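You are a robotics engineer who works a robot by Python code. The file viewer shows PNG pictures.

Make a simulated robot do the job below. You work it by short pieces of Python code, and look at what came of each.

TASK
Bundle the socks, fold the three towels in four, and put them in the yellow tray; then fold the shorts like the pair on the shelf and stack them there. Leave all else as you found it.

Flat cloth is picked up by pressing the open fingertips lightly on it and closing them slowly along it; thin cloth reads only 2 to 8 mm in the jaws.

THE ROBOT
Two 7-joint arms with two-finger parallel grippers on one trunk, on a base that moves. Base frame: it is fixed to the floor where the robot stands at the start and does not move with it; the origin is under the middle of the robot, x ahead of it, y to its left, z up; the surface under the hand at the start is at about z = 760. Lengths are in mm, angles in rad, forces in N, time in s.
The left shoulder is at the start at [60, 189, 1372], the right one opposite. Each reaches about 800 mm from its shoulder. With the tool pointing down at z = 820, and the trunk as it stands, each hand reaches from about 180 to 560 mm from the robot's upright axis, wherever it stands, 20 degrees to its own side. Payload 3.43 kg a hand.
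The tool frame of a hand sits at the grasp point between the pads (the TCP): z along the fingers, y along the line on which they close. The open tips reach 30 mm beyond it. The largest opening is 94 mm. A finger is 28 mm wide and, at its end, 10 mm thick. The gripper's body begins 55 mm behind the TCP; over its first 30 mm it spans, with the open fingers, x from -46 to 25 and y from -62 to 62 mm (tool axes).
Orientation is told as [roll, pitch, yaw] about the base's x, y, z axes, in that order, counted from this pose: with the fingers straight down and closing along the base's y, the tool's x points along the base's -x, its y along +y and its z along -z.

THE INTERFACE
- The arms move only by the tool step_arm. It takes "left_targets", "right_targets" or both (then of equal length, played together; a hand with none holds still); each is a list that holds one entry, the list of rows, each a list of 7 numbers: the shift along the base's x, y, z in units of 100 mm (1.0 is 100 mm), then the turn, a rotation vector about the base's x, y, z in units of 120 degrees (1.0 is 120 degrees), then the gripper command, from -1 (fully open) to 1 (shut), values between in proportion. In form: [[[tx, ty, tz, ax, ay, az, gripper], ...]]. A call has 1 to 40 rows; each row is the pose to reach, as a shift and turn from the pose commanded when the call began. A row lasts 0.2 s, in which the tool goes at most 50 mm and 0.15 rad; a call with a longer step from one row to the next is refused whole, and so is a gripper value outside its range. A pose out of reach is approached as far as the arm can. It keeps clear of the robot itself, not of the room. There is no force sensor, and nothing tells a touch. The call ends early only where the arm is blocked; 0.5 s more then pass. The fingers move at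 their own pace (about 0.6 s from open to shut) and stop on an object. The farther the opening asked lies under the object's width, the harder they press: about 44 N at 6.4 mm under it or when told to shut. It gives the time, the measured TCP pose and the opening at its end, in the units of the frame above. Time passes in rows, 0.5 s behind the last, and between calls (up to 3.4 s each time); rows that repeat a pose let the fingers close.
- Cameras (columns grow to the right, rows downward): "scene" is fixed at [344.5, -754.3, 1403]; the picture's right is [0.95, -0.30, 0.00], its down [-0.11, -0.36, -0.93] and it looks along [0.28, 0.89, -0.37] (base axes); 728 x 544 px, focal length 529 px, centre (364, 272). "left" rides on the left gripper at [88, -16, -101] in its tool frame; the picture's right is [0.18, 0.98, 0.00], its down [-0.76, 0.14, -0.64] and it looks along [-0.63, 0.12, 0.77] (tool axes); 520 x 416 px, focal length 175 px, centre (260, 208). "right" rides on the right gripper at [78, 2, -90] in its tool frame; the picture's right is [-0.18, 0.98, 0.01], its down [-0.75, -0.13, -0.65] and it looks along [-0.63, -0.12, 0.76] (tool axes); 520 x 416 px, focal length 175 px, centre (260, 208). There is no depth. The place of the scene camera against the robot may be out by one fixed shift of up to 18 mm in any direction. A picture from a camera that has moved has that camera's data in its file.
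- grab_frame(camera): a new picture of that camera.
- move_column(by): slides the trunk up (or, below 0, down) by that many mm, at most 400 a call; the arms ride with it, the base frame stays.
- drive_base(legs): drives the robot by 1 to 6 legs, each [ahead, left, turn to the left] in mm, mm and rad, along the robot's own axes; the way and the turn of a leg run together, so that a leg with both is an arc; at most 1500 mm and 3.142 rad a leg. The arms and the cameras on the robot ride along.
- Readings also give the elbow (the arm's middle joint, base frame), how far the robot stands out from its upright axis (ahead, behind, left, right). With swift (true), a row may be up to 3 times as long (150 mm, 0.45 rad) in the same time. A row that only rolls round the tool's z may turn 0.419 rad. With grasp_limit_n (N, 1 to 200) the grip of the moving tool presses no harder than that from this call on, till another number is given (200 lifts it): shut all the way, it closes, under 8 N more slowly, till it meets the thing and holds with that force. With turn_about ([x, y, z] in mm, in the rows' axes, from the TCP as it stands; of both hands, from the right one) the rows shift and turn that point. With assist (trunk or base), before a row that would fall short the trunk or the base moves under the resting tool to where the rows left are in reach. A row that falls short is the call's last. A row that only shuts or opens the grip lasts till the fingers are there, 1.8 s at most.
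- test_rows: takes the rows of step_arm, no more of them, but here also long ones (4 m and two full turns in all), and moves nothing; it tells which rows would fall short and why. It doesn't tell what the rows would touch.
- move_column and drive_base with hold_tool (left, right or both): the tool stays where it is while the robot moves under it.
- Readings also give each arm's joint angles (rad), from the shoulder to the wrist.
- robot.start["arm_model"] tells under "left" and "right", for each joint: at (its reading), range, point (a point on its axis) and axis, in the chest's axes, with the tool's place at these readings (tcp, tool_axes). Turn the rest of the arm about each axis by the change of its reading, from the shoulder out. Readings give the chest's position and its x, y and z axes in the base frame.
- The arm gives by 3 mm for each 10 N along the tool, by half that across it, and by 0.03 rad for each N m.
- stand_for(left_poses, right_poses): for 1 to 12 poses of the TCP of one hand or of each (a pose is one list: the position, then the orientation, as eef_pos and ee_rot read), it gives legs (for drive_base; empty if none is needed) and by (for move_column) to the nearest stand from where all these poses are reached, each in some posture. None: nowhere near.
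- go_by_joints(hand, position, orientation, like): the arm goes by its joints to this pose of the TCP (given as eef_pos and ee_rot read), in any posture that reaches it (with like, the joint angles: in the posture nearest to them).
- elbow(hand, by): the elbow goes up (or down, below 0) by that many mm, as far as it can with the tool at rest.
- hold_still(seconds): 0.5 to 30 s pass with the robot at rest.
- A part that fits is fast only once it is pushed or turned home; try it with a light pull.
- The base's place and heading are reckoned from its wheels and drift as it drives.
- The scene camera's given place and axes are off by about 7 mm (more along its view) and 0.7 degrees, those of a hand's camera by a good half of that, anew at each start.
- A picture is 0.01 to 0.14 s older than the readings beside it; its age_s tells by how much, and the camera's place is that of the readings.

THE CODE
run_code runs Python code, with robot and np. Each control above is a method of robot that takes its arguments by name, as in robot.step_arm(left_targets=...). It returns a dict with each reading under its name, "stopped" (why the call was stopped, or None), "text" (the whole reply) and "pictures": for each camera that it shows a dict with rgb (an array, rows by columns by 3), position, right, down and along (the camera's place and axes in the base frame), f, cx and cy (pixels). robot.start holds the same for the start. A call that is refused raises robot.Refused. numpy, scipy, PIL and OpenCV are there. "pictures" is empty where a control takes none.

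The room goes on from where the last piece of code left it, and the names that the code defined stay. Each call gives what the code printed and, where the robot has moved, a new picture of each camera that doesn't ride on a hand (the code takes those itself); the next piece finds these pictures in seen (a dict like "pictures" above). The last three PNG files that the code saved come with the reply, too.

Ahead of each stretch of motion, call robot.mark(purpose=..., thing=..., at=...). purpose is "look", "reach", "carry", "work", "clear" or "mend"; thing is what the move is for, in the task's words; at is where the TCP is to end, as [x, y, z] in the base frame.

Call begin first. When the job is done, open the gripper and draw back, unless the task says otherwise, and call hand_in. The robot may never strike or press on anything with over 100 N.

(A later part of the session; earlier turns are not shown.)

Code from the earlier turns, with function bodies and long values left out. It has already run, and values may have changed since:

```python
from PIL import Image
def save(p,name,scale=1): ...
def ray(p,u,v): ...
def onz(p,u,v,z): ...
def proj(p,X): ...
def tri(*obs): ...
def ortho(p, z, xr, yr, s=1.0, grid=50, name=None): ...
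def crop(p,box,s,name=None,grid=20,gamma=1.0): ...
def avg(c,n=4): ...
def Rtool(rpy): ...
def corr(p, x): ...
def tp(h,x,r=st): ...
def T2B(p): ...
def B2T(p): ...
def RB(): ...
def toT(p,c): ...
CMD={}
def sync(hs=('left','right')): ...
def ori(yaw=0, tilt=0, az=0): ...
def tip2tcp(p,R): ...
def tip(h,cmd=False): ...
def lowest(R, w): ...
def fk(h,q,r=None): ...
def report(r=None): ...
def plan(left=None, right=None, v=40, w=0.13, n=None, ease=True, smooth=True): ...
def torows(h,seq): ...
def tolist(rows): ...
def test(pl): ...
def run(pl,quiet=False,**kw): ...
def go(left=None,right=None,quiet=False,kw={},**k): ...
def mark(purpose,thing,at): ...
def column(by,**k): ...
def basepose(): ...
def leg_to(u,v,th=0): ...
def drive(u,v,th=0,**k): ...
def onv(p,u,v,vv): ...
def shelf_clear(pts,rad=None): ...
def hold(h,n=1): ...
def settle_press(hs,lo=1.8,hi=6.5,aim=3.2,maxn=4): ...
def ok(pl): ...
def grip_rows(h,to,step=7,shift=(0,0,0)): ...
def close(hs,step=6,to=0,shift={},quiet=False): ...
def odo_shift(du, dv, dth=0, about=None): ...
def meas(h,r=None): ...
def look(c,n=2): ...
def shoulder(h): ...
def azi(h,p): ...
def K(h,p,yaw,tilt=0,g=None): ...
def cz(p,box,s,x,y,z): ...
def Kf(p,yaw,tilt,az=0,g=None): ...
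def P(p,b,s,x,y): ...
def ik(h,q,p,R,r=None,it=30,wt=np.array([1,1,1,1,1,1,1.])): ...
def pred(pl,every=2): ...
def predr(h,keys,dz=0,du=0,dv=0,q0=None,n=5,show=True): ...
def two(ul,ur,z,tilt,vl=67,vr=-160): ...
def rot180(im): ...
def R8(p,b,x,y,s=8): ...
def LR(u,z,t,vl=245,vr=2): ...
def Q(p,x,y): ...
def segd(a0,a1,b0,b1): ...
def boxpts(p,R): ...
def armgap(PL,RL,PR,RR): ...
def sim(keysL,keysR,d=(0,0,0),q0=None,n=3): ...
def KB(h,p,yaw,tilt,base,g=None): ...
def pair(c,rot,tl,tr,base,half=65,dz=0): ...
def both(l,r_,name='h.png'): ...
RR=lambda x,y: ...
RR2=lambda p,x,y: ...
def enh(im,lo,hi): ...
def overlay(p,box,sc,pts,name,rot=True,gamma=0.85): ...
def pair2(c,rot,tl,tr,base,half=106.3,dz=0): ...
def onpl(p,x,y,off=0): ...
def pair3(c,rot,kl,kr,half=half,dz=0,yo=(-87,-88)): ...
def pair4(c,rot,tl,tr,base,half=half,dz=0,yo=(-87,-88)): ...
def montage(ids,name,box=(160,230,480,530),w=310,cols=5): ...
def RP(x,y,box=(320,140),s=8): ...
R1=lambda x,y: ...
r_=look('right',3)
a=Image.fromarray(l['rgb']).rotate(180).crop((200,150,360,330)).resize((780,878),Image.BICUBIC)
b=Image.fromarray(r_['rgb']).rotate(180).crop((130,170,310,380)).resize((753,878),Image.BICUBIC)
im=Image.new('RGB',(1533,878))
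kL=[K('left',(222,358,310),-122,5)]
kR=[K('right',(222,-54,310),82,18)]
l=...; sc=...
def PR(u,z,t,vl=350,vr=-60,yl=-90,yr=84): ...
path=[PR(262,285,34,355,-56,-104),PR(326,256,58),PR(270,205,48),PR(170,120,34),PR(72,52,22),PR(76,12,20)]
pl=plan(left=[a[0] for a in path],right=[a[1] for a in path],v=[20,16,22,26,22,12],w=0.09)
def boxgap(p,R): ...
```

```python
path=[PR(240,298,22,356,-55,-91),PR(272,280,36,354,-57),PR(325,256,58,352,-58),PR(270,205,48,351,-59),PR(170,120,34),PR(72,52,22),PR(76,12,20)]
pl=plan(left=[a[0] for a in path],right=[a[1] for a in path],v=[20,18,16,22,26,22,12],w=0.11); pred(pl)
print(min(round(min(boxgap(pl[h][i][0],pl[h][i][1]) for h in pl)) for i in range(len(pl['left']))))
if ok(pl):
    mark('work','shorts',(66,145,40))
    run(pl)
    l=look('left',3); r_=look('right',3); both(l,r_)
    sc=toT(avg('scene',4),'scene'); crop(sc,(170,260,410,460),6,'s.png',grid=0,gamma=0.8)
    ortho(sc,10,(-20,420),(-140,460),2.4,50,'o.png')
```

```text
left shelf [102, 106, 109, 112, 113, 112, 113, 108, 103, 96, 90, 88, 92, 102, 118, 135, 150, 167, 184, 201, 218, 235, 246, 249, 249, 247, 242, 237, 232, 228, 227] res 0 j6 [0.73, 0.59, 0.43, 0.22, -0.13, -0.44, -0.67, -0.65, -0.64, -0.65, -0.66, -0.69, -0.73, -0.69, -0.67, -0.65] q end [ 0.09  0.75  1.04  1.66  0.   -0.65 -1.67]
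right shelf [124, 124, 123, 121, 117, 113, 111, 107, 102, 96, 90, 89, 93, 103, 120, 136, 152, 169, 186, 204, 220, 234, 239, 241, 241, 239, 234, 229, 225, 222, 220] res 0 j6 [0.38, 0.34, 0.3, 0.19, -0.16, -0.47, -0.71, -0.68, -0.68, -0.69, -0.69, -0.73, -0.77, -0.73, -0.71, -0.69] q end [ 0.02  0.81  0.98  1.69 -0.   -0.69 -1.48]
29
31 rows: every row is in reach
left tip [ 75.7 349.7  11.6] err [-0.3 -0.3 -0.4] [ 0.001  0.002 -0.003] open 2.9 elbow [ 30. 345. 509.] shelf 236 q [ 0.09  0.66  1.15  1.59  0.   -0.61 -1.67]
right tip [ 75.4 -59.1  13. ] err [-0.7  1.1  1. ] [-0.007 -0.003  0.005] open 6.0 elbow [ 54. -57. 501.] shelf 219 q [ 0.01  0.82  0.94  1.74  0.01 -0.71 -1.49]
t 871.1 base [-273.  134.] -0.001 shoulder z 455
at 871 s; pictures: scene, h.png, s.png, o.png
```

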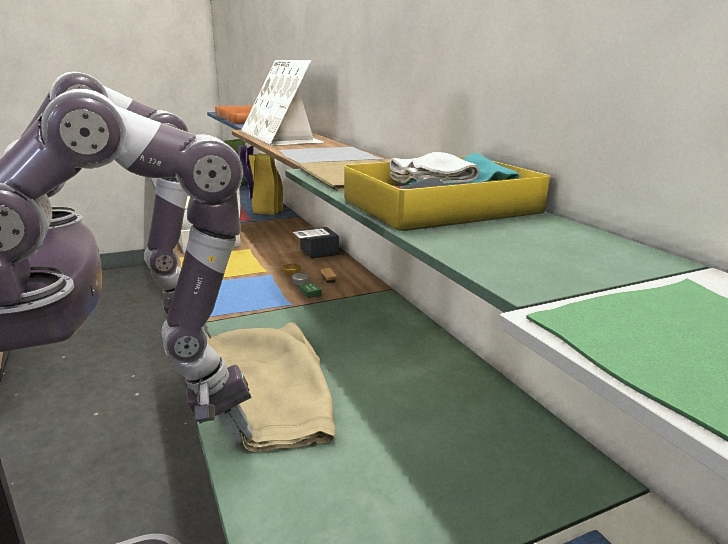

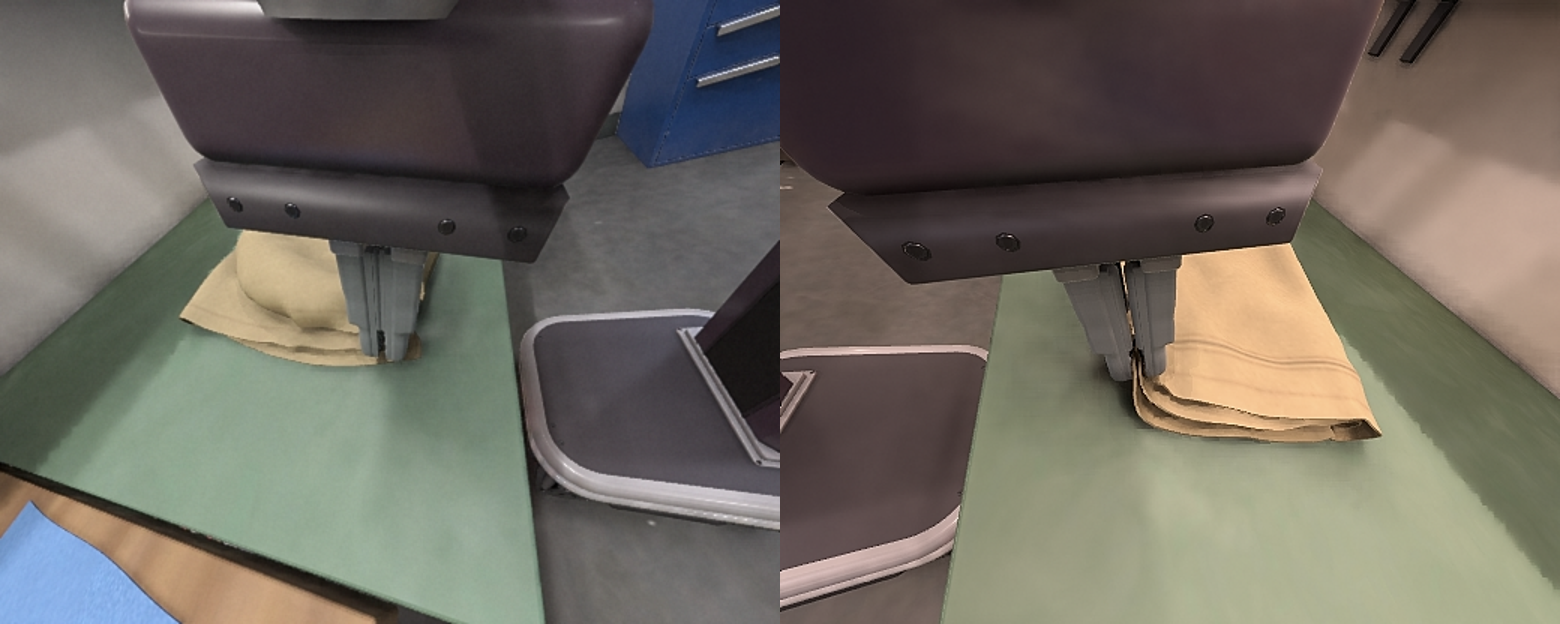

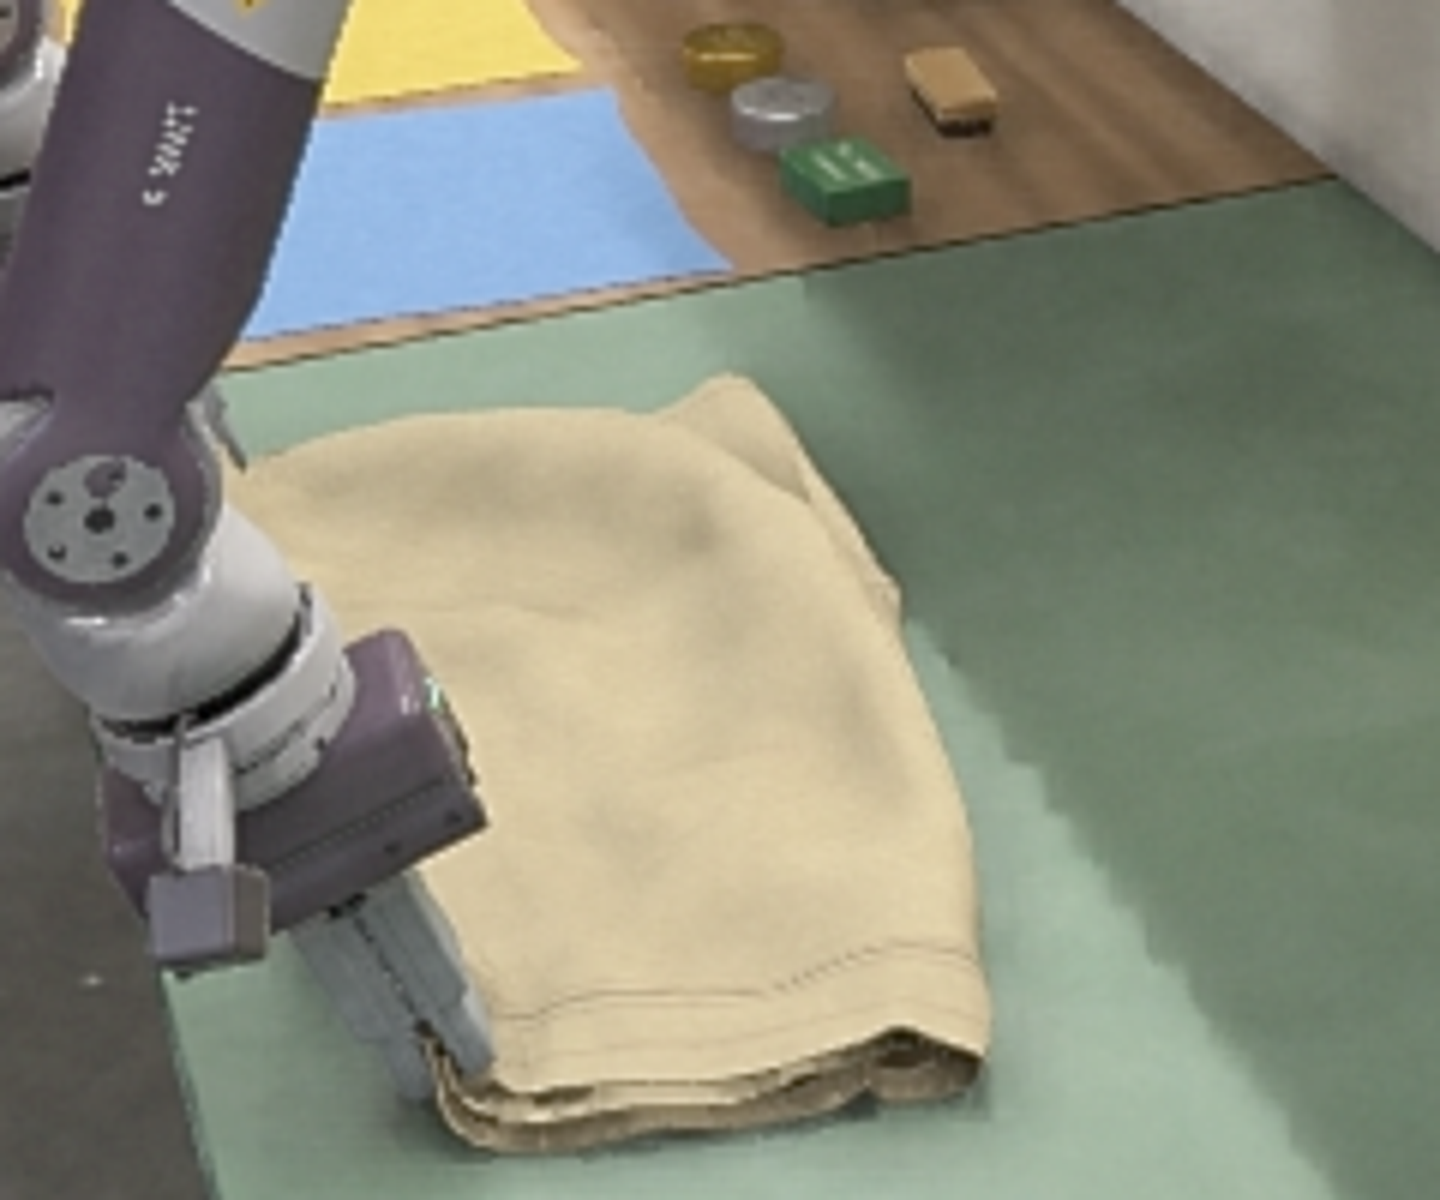

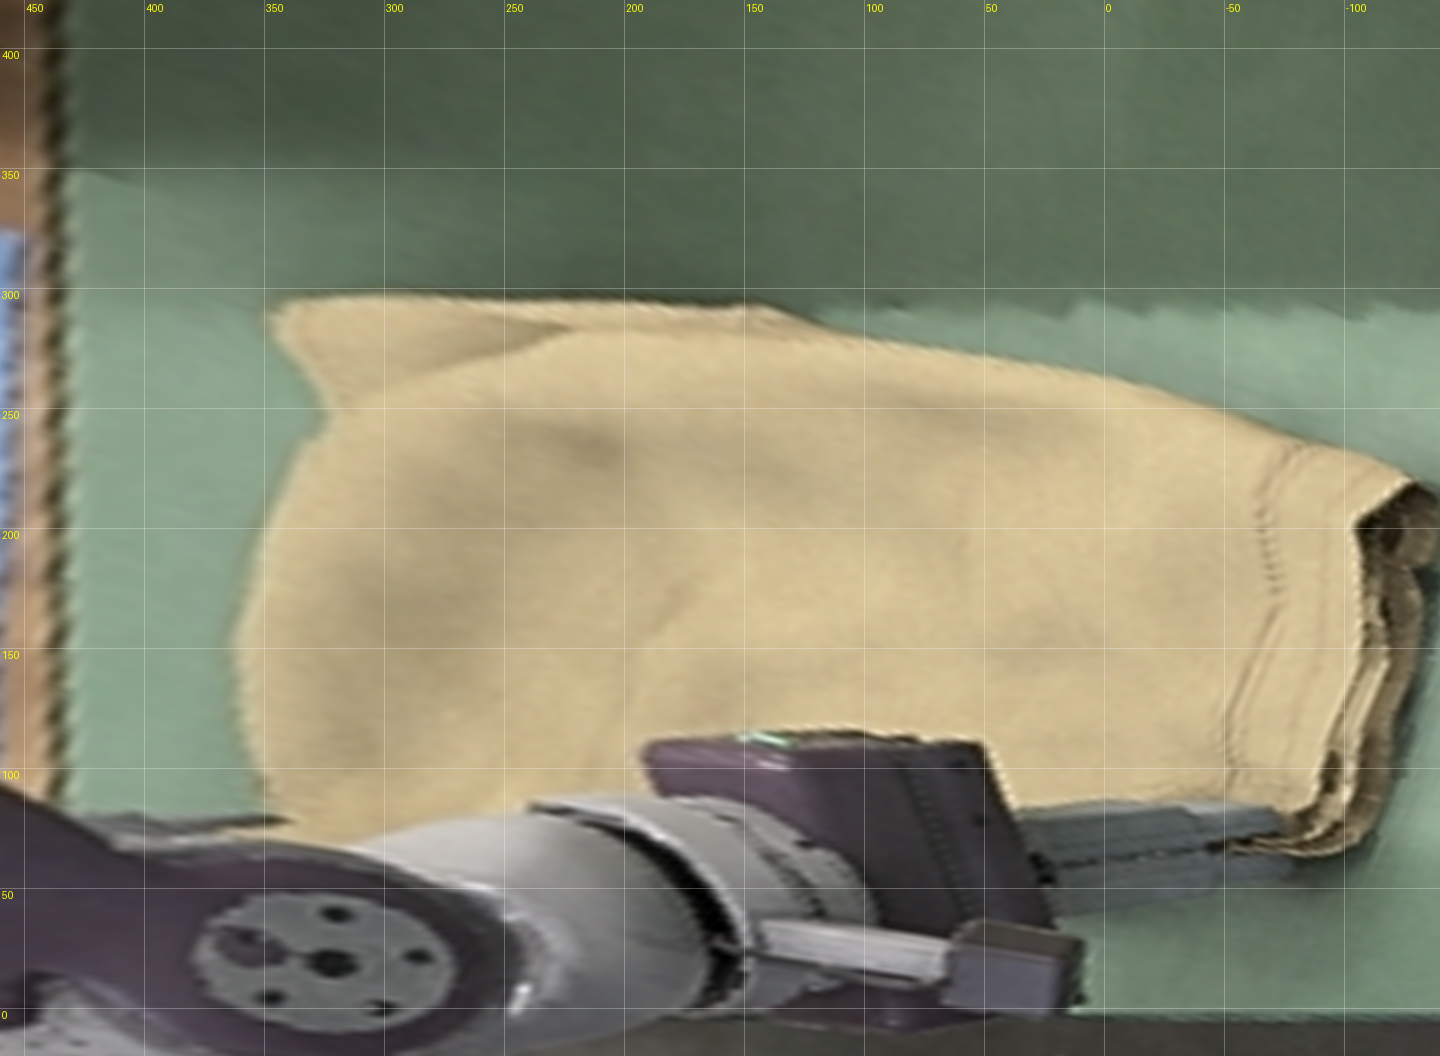

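```python
pl_=tip('left',True)
mark('reach','shorts',(95,335,100))
pl=plan(left=[(pl_+[0,0,4],None,30),(pl_+[-4,0,30],None,36),K('left',(100,340,85),-90,14,36)],v=[8,16,22],w=0.08); pred(pl)
if ok(pl):
    run(pl)
    l=look('left',3)
    Image.fromarray((255*(l['rgb']/255.)**0.9).astype(np.uint8)).rotate(180).crop((90,130,390,360)).resize((1410,1081),Image.BICUBIC).save('a.png')
    ortho(l,15,(0,340),(180,460),3.6,20,'o.png')
    sc=toT(avg('scene',4),'scene'); crop(sc,(170,260,410,460),6,'s.png',grid=0,gamma=0.8)
```

```text
left shelf [235, 236, 241, 247, 247, 240, 234] res 0 j6 [-0.6, -0.6, -0.45, -0.27] q end [ 0.06  0.43  0.98  1.76  0.   -0.27 -1.63]
7 rows: every row is in reach
left tip [100.3 339.9  85.3] err [ 0.4 -0.1  0.3] [-0.003  0.002  0.003] open 35.6 elbow [ 15. 336. 592.] shelf 235 q [ 0.06  0.42  0.98  1.77 -0.01 -0.27 -1.62]
right tip [ 75.6 -59.   13.1] err [-0.5  1.1  1.1] [-0.007 -0.003  0.005] open 6.0 elbow [ 55. -57. 501.] shelf 219 q [ 0.01  0.82  0.94  1.75  0.01 -0.71 -1.49]
t 873.2 base [-273.  134.] 0.001 shoulder z 455
at 873 s; pictures: scene, a.png, o.png, s.png
```

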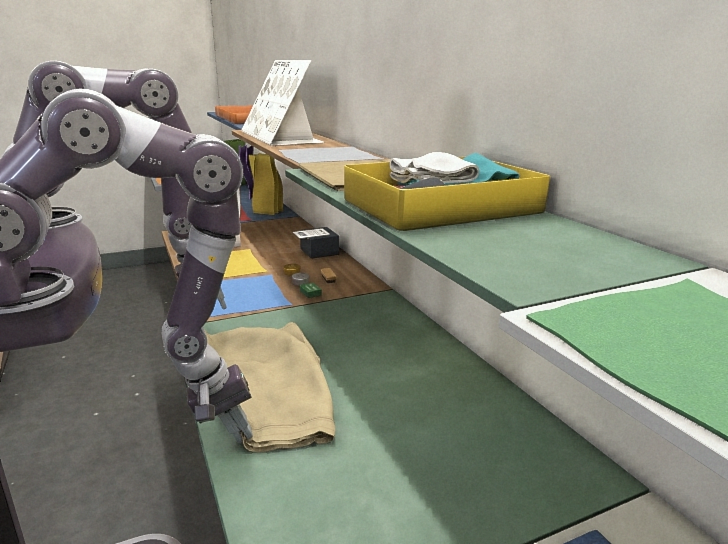

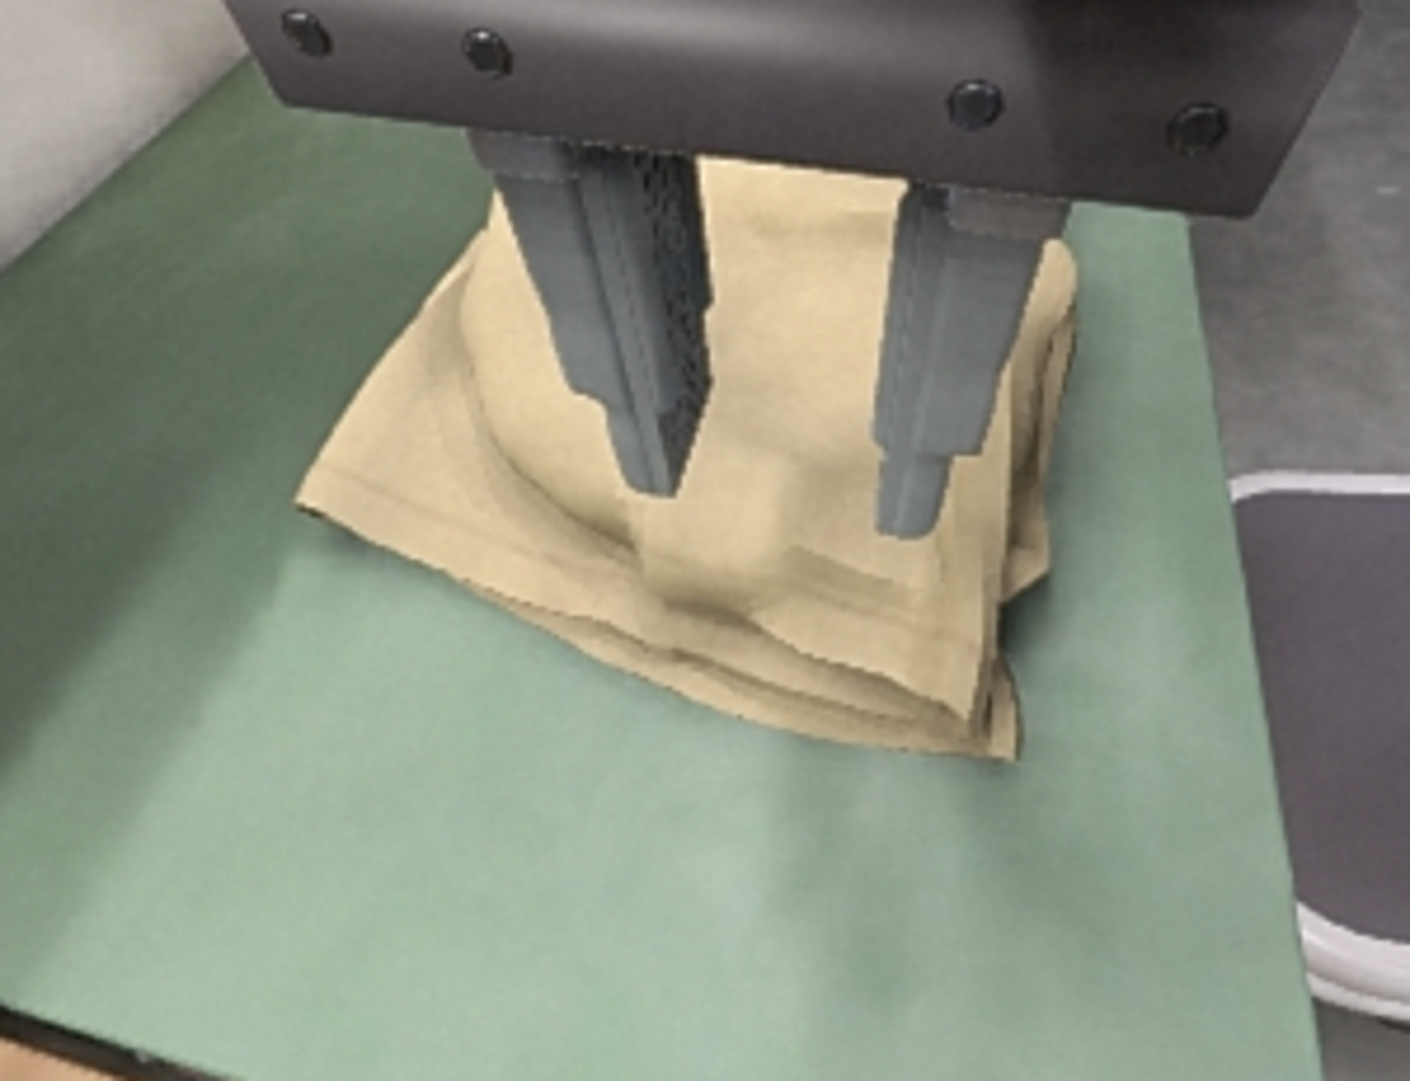

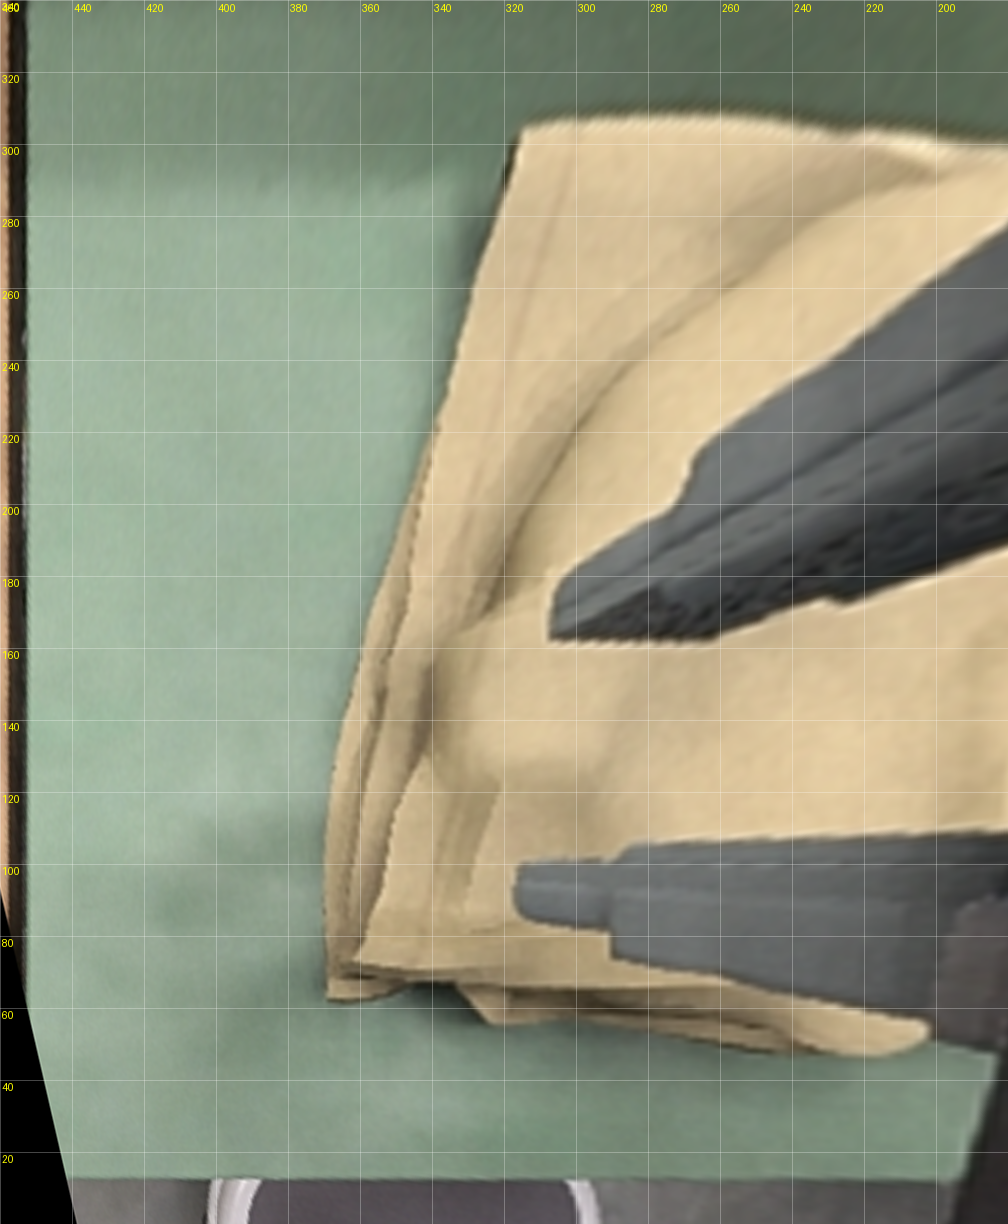

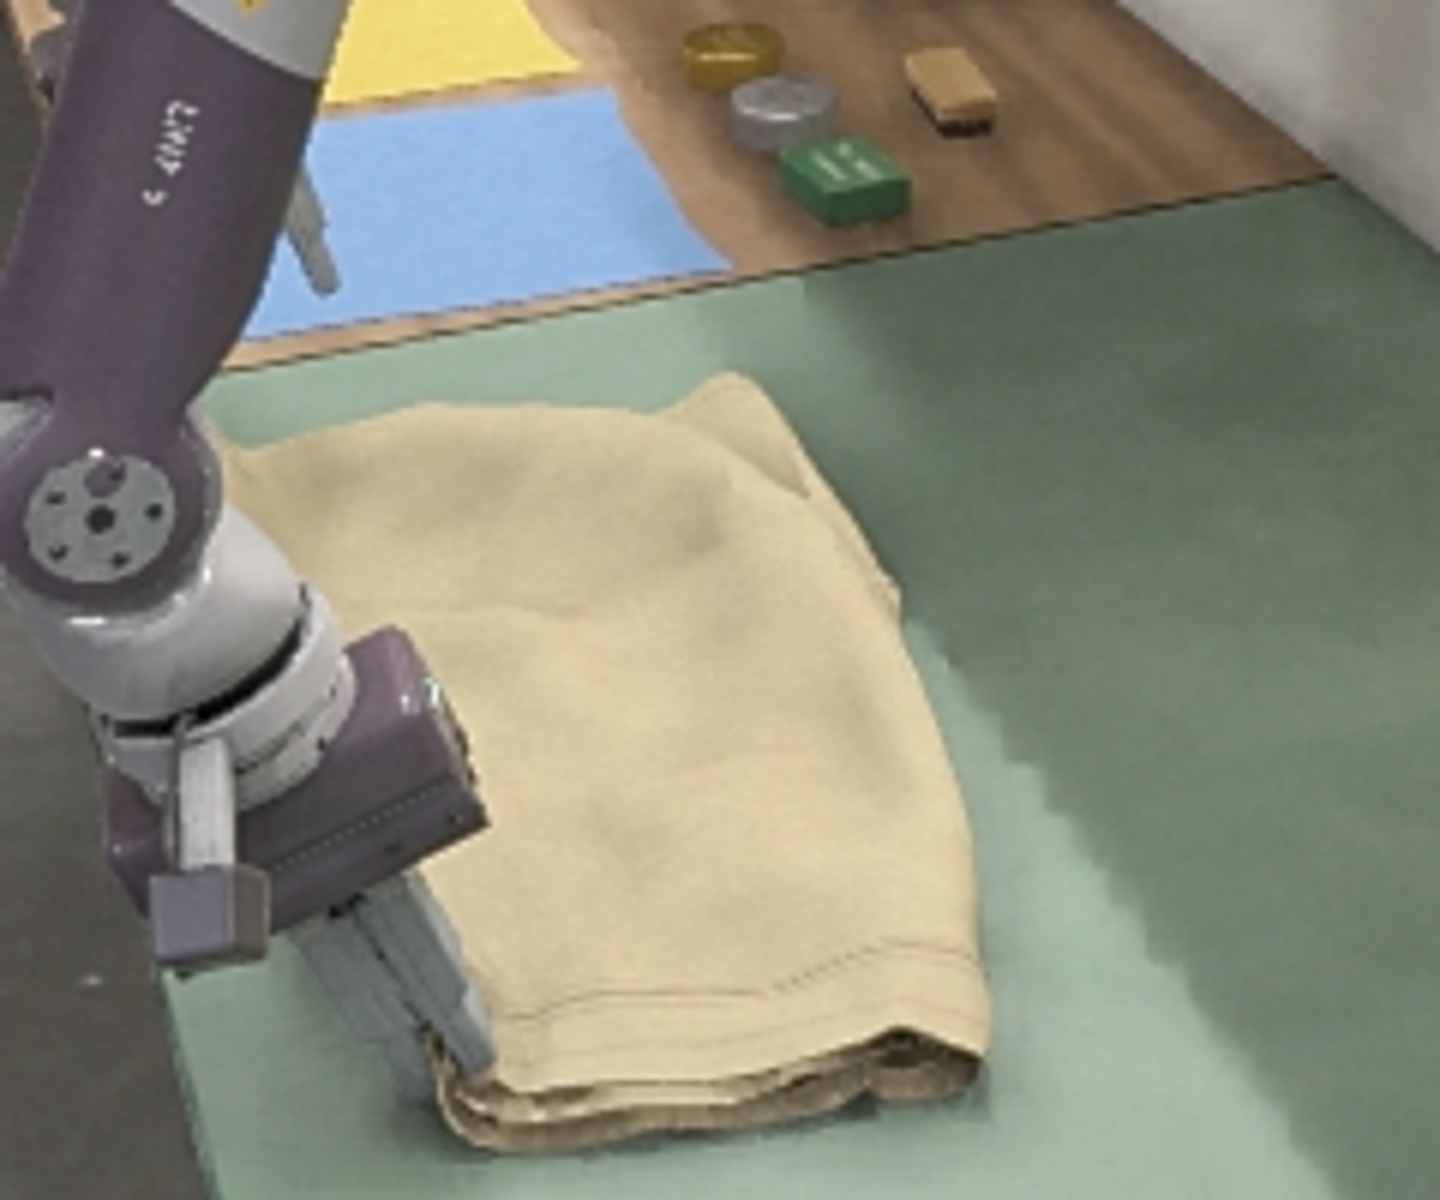

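```python
R2=lambda x,y: RP(x,y,(90,130),4.7)
crop(sc,(195,320,235,350),30,'s.png',grid=5,gamma=0.9)
Image.fromarray(l['rgb']).rotate(180).crop((260,200,330,300)).resize((840,1200),Image.BICUBIC).save('a.png')
for z in (15,25,35): print(z,onz(l,*R2(972,720),z).round(1),onz(l,*R2(995,620),z).round(1),onz(l,*R2(1018,760),z-12).round(1))
print(tri((l,*R2(972,720)),(sc,207.5,332)))
```

```text
15 [ 72.3 361.9  15. ] [ 68.1 338.1  15. ] [ 62.7 365.9   3. ]
25 [ 71.3 365.1  25. ] [ 67.3 342.4  25. ] [ 62.3 368.6  13. ]
35 [ 70.3 368.2  35. ] [ 66.5 346.8  35. ] [ 61.8 371.4  23. ]
(array([ 73.6, 362.7,  17.9]), [1.6, 1.6])
at 873 s; pictures: s.png, a.png
```

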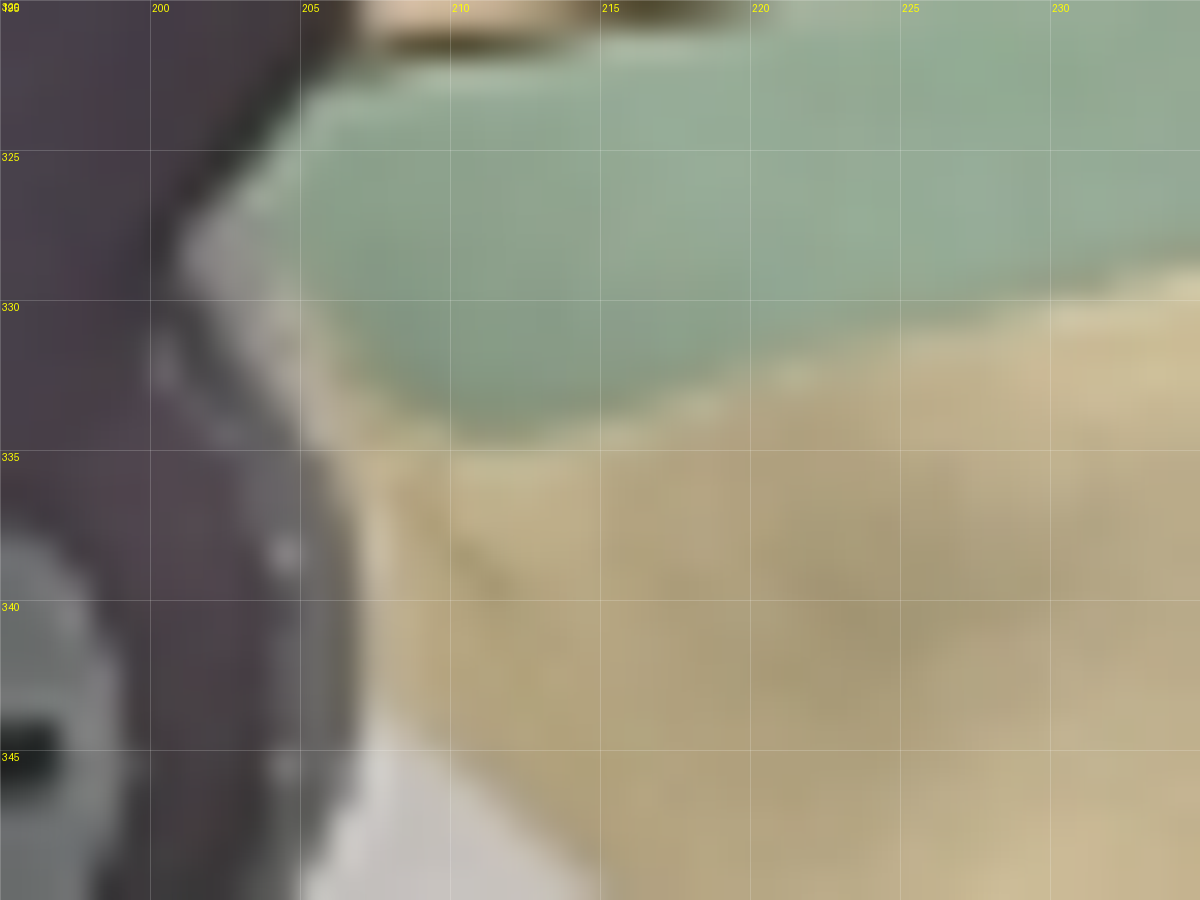

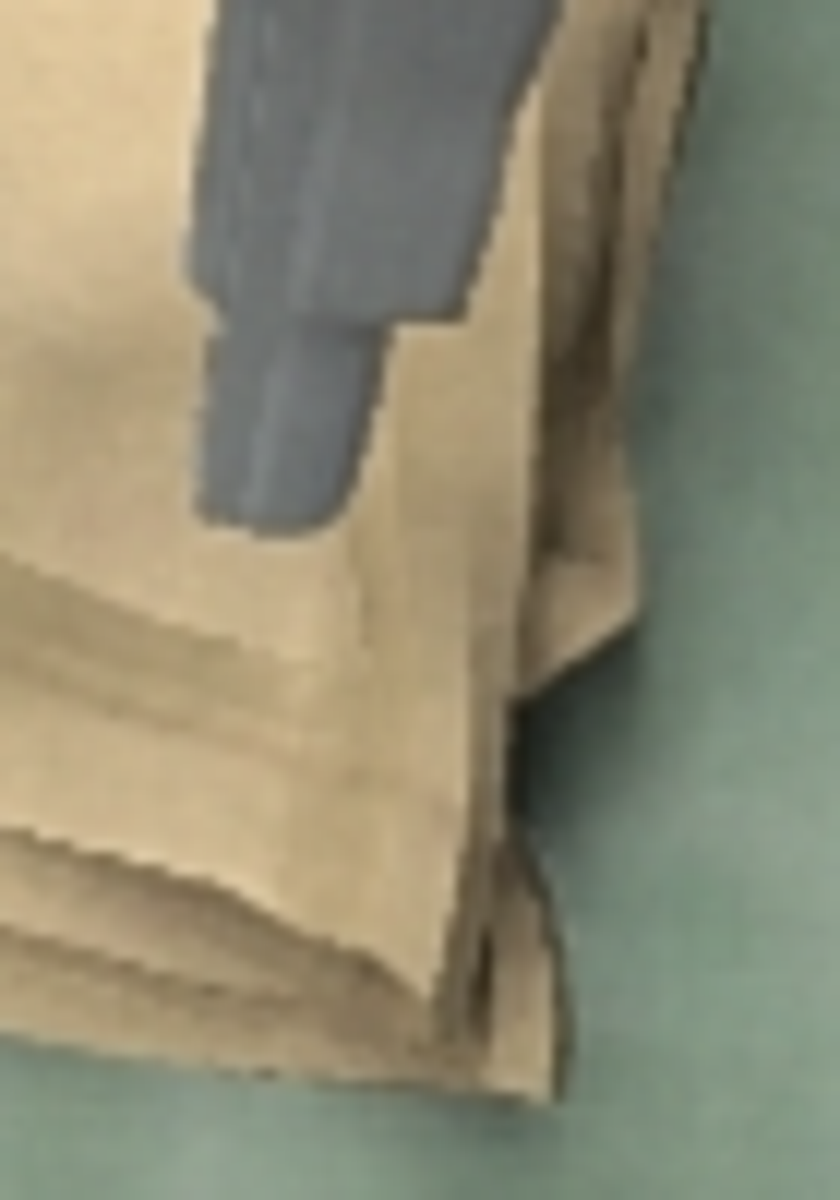

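```python
pl=plan(left=[K('left',(104,338,34),-90,5,36),K('left',(103,338,11),-90,3,36)],v=[22,10],w=0.08); pred(pl)
if ok(pl):
    run(pl)
    l=look('left',3)
    Image.fromarray(l['rgb']).rotate(180).crop((160,160,350,310)).resize((1330,1050),Image.BICUBIC).save('a.png')
```

```text
left shelf [228, 216, 202, 195, 192, 189, 189] res 0 j6 [-0.25, -0.11, -0.06, -0.04] q end [ 0.05  0.76  0.89  1.47  0.   -0.04 -1.63]
7 rows: every row is in reach
left tip [103.  337.7  11.1] err [ 0.2 -0.2  0.1] [-0.003  0.006  0.002] open 35.6 elbow [ 53. 336. 523.] shelf 188 q [ 0.05  0.76  0.89  1.48 -0.05 -0.04 -1.57]
right tip [ 75.6 -59.   13. ] err [-0.5  1.1  1. ] [-0.007 -0.003  0.005] open 6.0 elbow [ 55. -57. 501.] shelf 219 q [ 0.01  0.82  0.94  1.75  0.01 -0.71 -1.49]
t 875.0 base [-273.  134.] -0.001 shoulder z 455
at 875 s; pictures: scene, a.png
```

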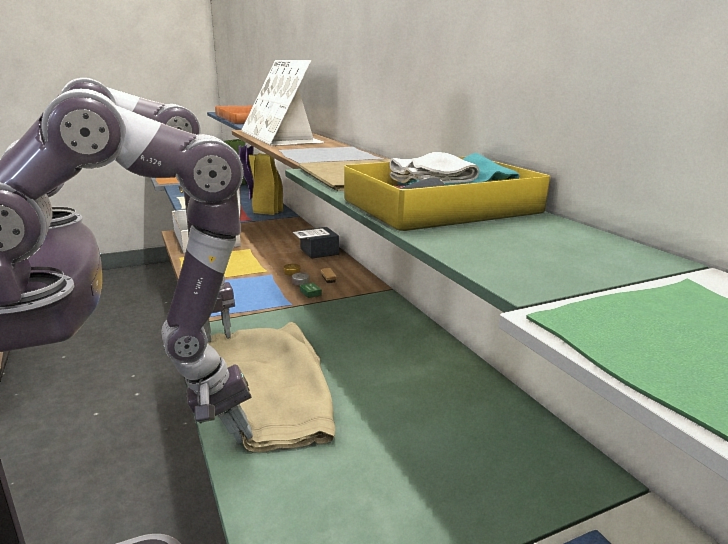

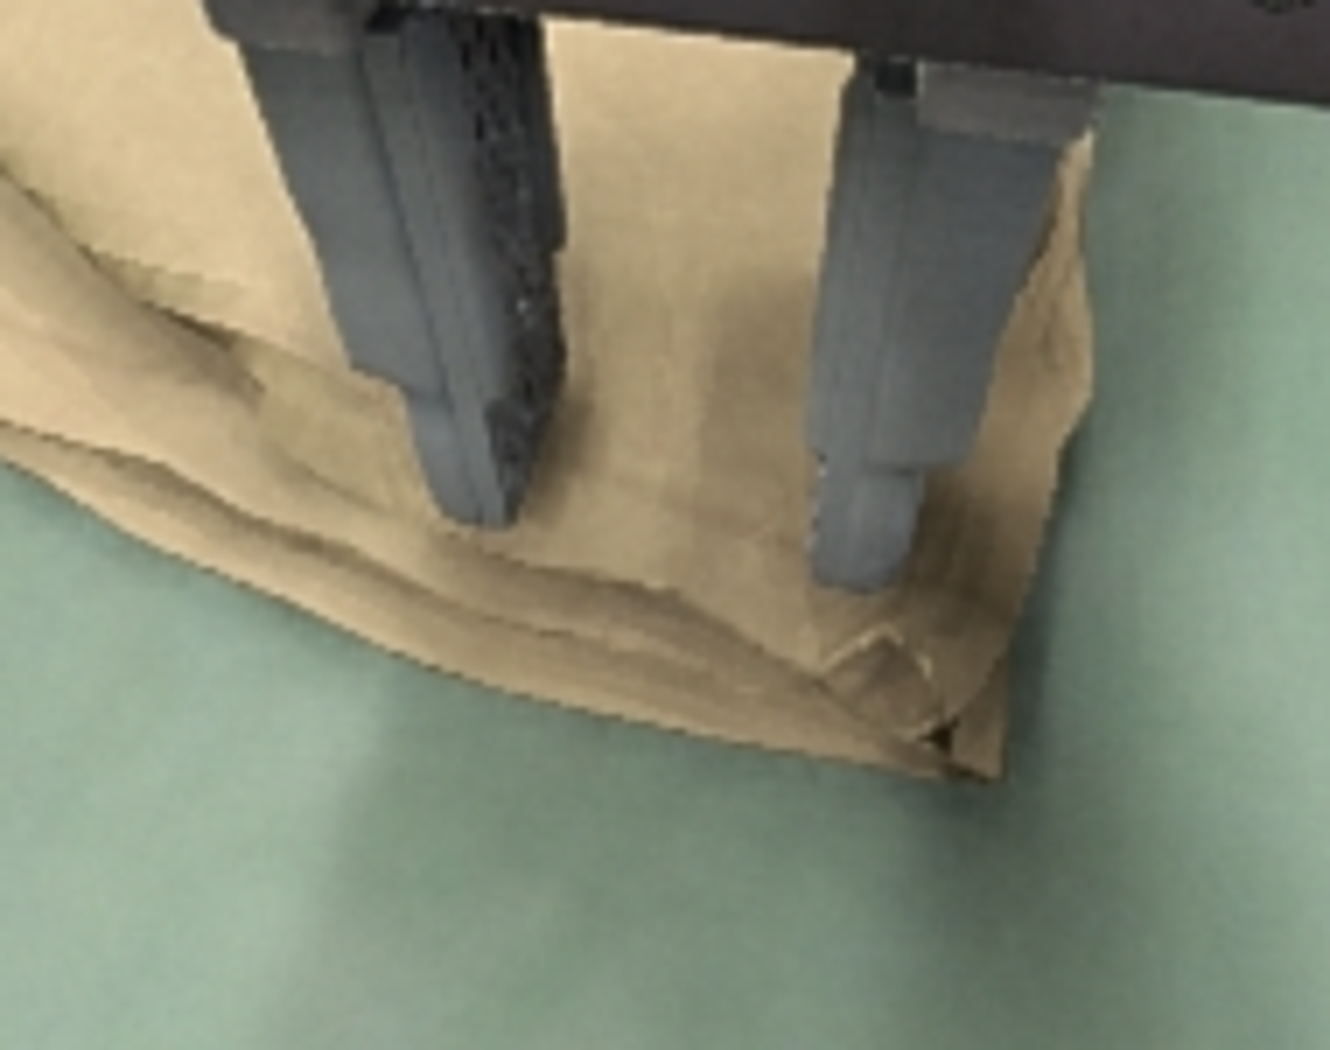

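```python
go(left=[(tip('left',True)-[0,0,3],None,None)],v=10,ease=False,quiet=True)
close(['left'],step=6)
mark('work','shorts',(255,300,230))
go(left=[K('left',(122,334,58),-90,4)],v=14,w=0.08)
l=look('left',3)
Image.fromarray(l['rgb']).rotate(180).crop((110,140,390,350)).resize((1400,1050),Image.BICUBIC).save('a.png')
sc=toT(avg('scene',4),'scene'); crop(sc,(170,260,410,460),5,'s.png',grid=0,gamma=0.9)
```

```text
left tip [102.9 338.3   7.2] err [ 0.1  0.5 -0.8] [-0.005  0.008  0.002] open 2.3 elbow [ 55. 337. 519.] shelf 187 q [ 0.05  0.78  0.87  1.48 -0.09 -0.04 -1.53]
right tip [ 75.6 -59.1  13.1] err [-0.5  1.   1.1] [-0.007 -0.003  0.005] open 6.0 elbow [ 55. -57. 501.] shelf 219 q [ 0.01  0.82  0.94  1.75  0.01 -0.71 -1.49]
t 878.2 base [-273.  134.] -0.001 shoulder z 455
left tip [121.9 334.1  57.9] err [ 0.   0.2 -0.1] [-0.003  0.006  0.003] open 2.3 elbow [ 57. 333. 568.] shelf 178 q [ 0.04  0.74  0.65  1.71 -0.16 -0.02 -1.45]
right tip [ 75.7 -59.   13.2] err [-0.5  1.1  1.1] [-0.007 -0.005  0.005] open 6.0 elbow [ 55. -57. 501.] shelf 219 q [ 0.01  0.82  0.94  1.75  0.01 -0.71 -1.49]
t 880.0 base [-273.  134.] -0.001 shoulder z 455
at 880 s; pictures: scene, a.png, s.png
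```

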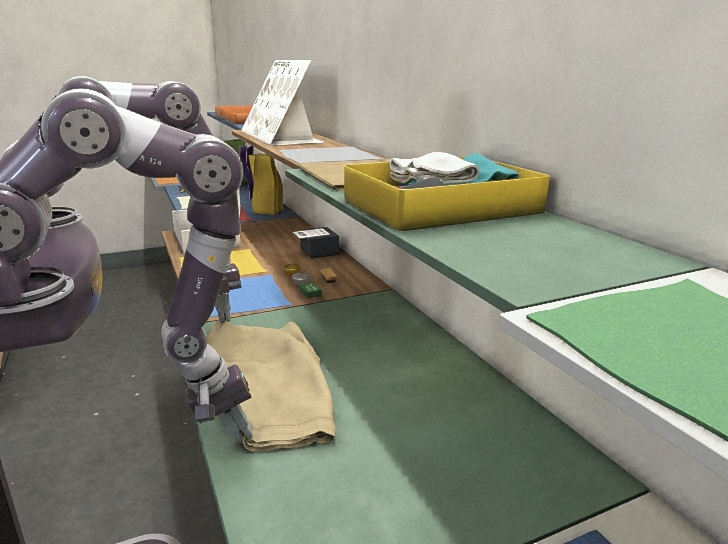

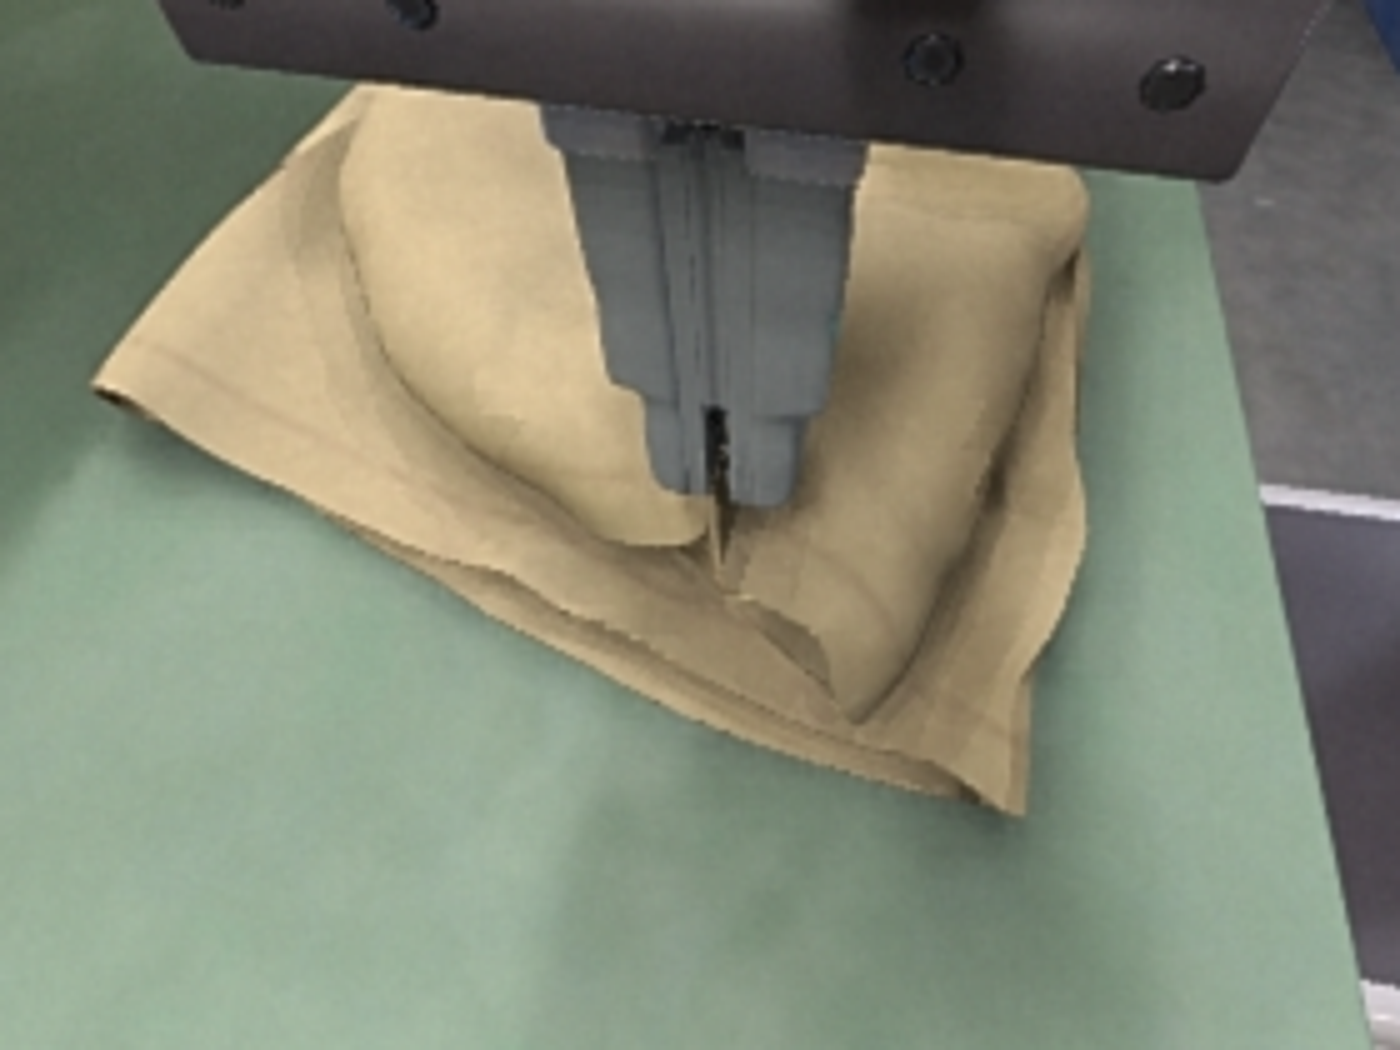

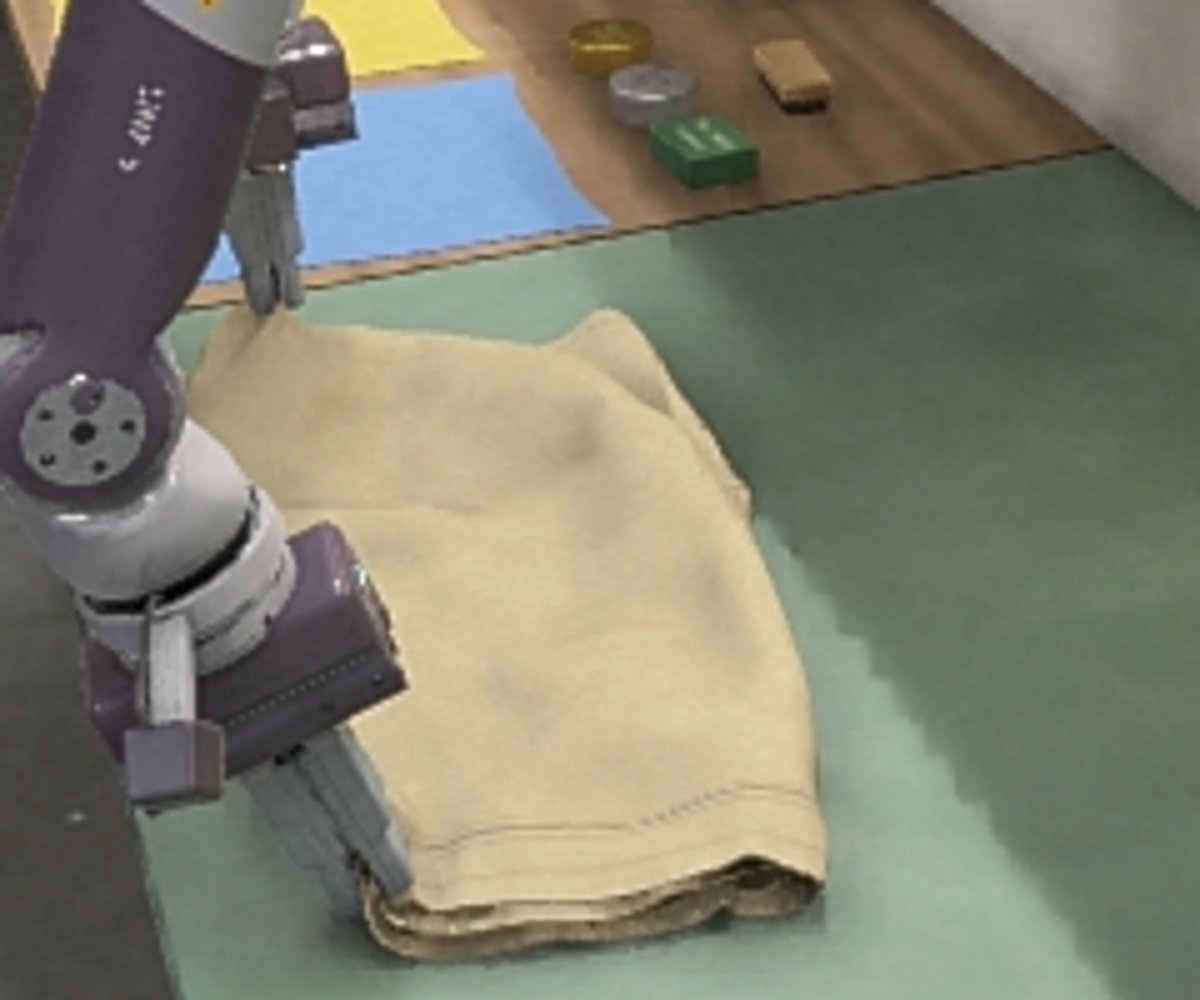

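```python
kL=[K('left',(150,298,140),-92,8),K('left',(205,250,205),-95,16),K('left',(255,212,228),-95,24)]
for k in kL: print(np.linalg.norm(np.array(k[0])-tip('right')).round(),np.linalg.norm(np.array(k[0])-[295,170,15]).round())
kr=(tip('right',True),CMD['right'][1],None); sim(kL,[kr]*3)
pl=plan(left=kL,v=22,w=0.08); pred(pl)
if ok(pl):
    run(pl)
    l=look('left',3)
    Image.fromarray(l['rgb']).rotate(180).crop((90,140,430,400)).resize((1360,1040),Image.BICUBIC).save('a.png')
    sc=toT(avg('scene',4),'scene'); crop(sc,(170,220,410,460),5,'s.png',grid=0,gamma=0.9)
```

```text
386.0 230.0
386.0 225.0
390.0 221.0
[150 298 140] [ 76. -60.  12.] res 0 gap 256 279 shelf 158 qL [-0.1  2.1 -0.2  0.  -1.4] qR [ 0.   1.7  0.  -0.7 -1.5]
[205 250 205] [ 76. -60.  12.] res 0 gap 234 257 shelf 116 qL [-0.2  2.1  0.   0.1 -1.5] qR [ 0.   1.7  0.  -0.7 -1.5]
[255 212 228] [ 76. -60.  12.] res 0 gap 213 241 shelf 86 qL [-0.2  2.   0.   0.  -1.4] qR [ 0.   1.7  0.  -0.7 -1.5]
left shelf [178, 178, 175, 168, 160, 153, 144, 134, 125, 116, 108, 99, 91, 86] res 0 j6 [-0.01, -0.0, 0.01, 0.04, 0.08, 0.08, 0.06] q end [-0.23  0.67  0.07  1.93  0.01  0.05 -1.44]
14 rows: left hand would fall short: row 7, 9, 10, 11, 12 (row 7: the arm can't take that pose from this posture; short by 21.0 mm and 0.035 rad; another posture of the arm reaches the last pose; with assist the robot looks for a place from which the rows are in reach)
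at 880 s; pictures: scene
```

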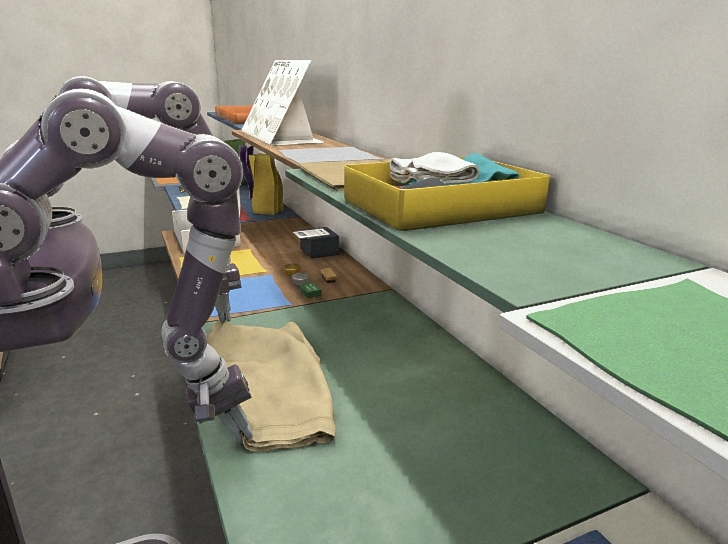

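```python
kL=[K('left',(150,300,140),-92,20),K('left',(205,254,205),-95,32),K('left',(255,216,232),-95,42)]
pl=plan(left=kL,v=22,w=0.08); pred(pl)
if ok(pl):
    run(pl)
    l=look('left',3)
    Image.fromarray(l['rgb']).rotate(180).crop((90,140,430,400)).resize((1360,1040),Image.BICUBIC).save('a.png')
    sc=toT(avg('scene',4),'scene'); crop(sc,(170,220,410,460),5,'s.png',grid=0,gamma=0.9)
```

```text
left shelf [183, 191, 197, 196, 193, 188, 182, 174, 166, 158, 150, 141, 133, 129] res 0 j6 [-0.02, -0.12, -0.22, -0.25, -0.27, -0.32, -0.38] q end [-0.23  0.28  0.77  1.75 -0.   -0.39 -1.43]
14 rows: every row is in reach
left tip [255.  215.7 230.9] err [ 0.1 -0.2 -1. ] [-0.003  0.005 -0.   ] open 2.3 elbow [-14. 277. 660.] shelf 130 q [-0.22  0.32  0.7   1.81 -0.01 -0.42 -1.42]
right tip [ 75.6 -59.2  13.1] err [-0.5  0.9  1.1] [-0.007 -0.003  0.005] open 6.0 elbow [ 55. -57. 501.] shelf 219 q [ 0.01  0.82  0.94  1.75  0.01 -0.71 -1.49]
t 883.2 base [-273.  134.] -0.001 shoulder z 455
at 884 s; pictures: scene, a.png, s.png
```

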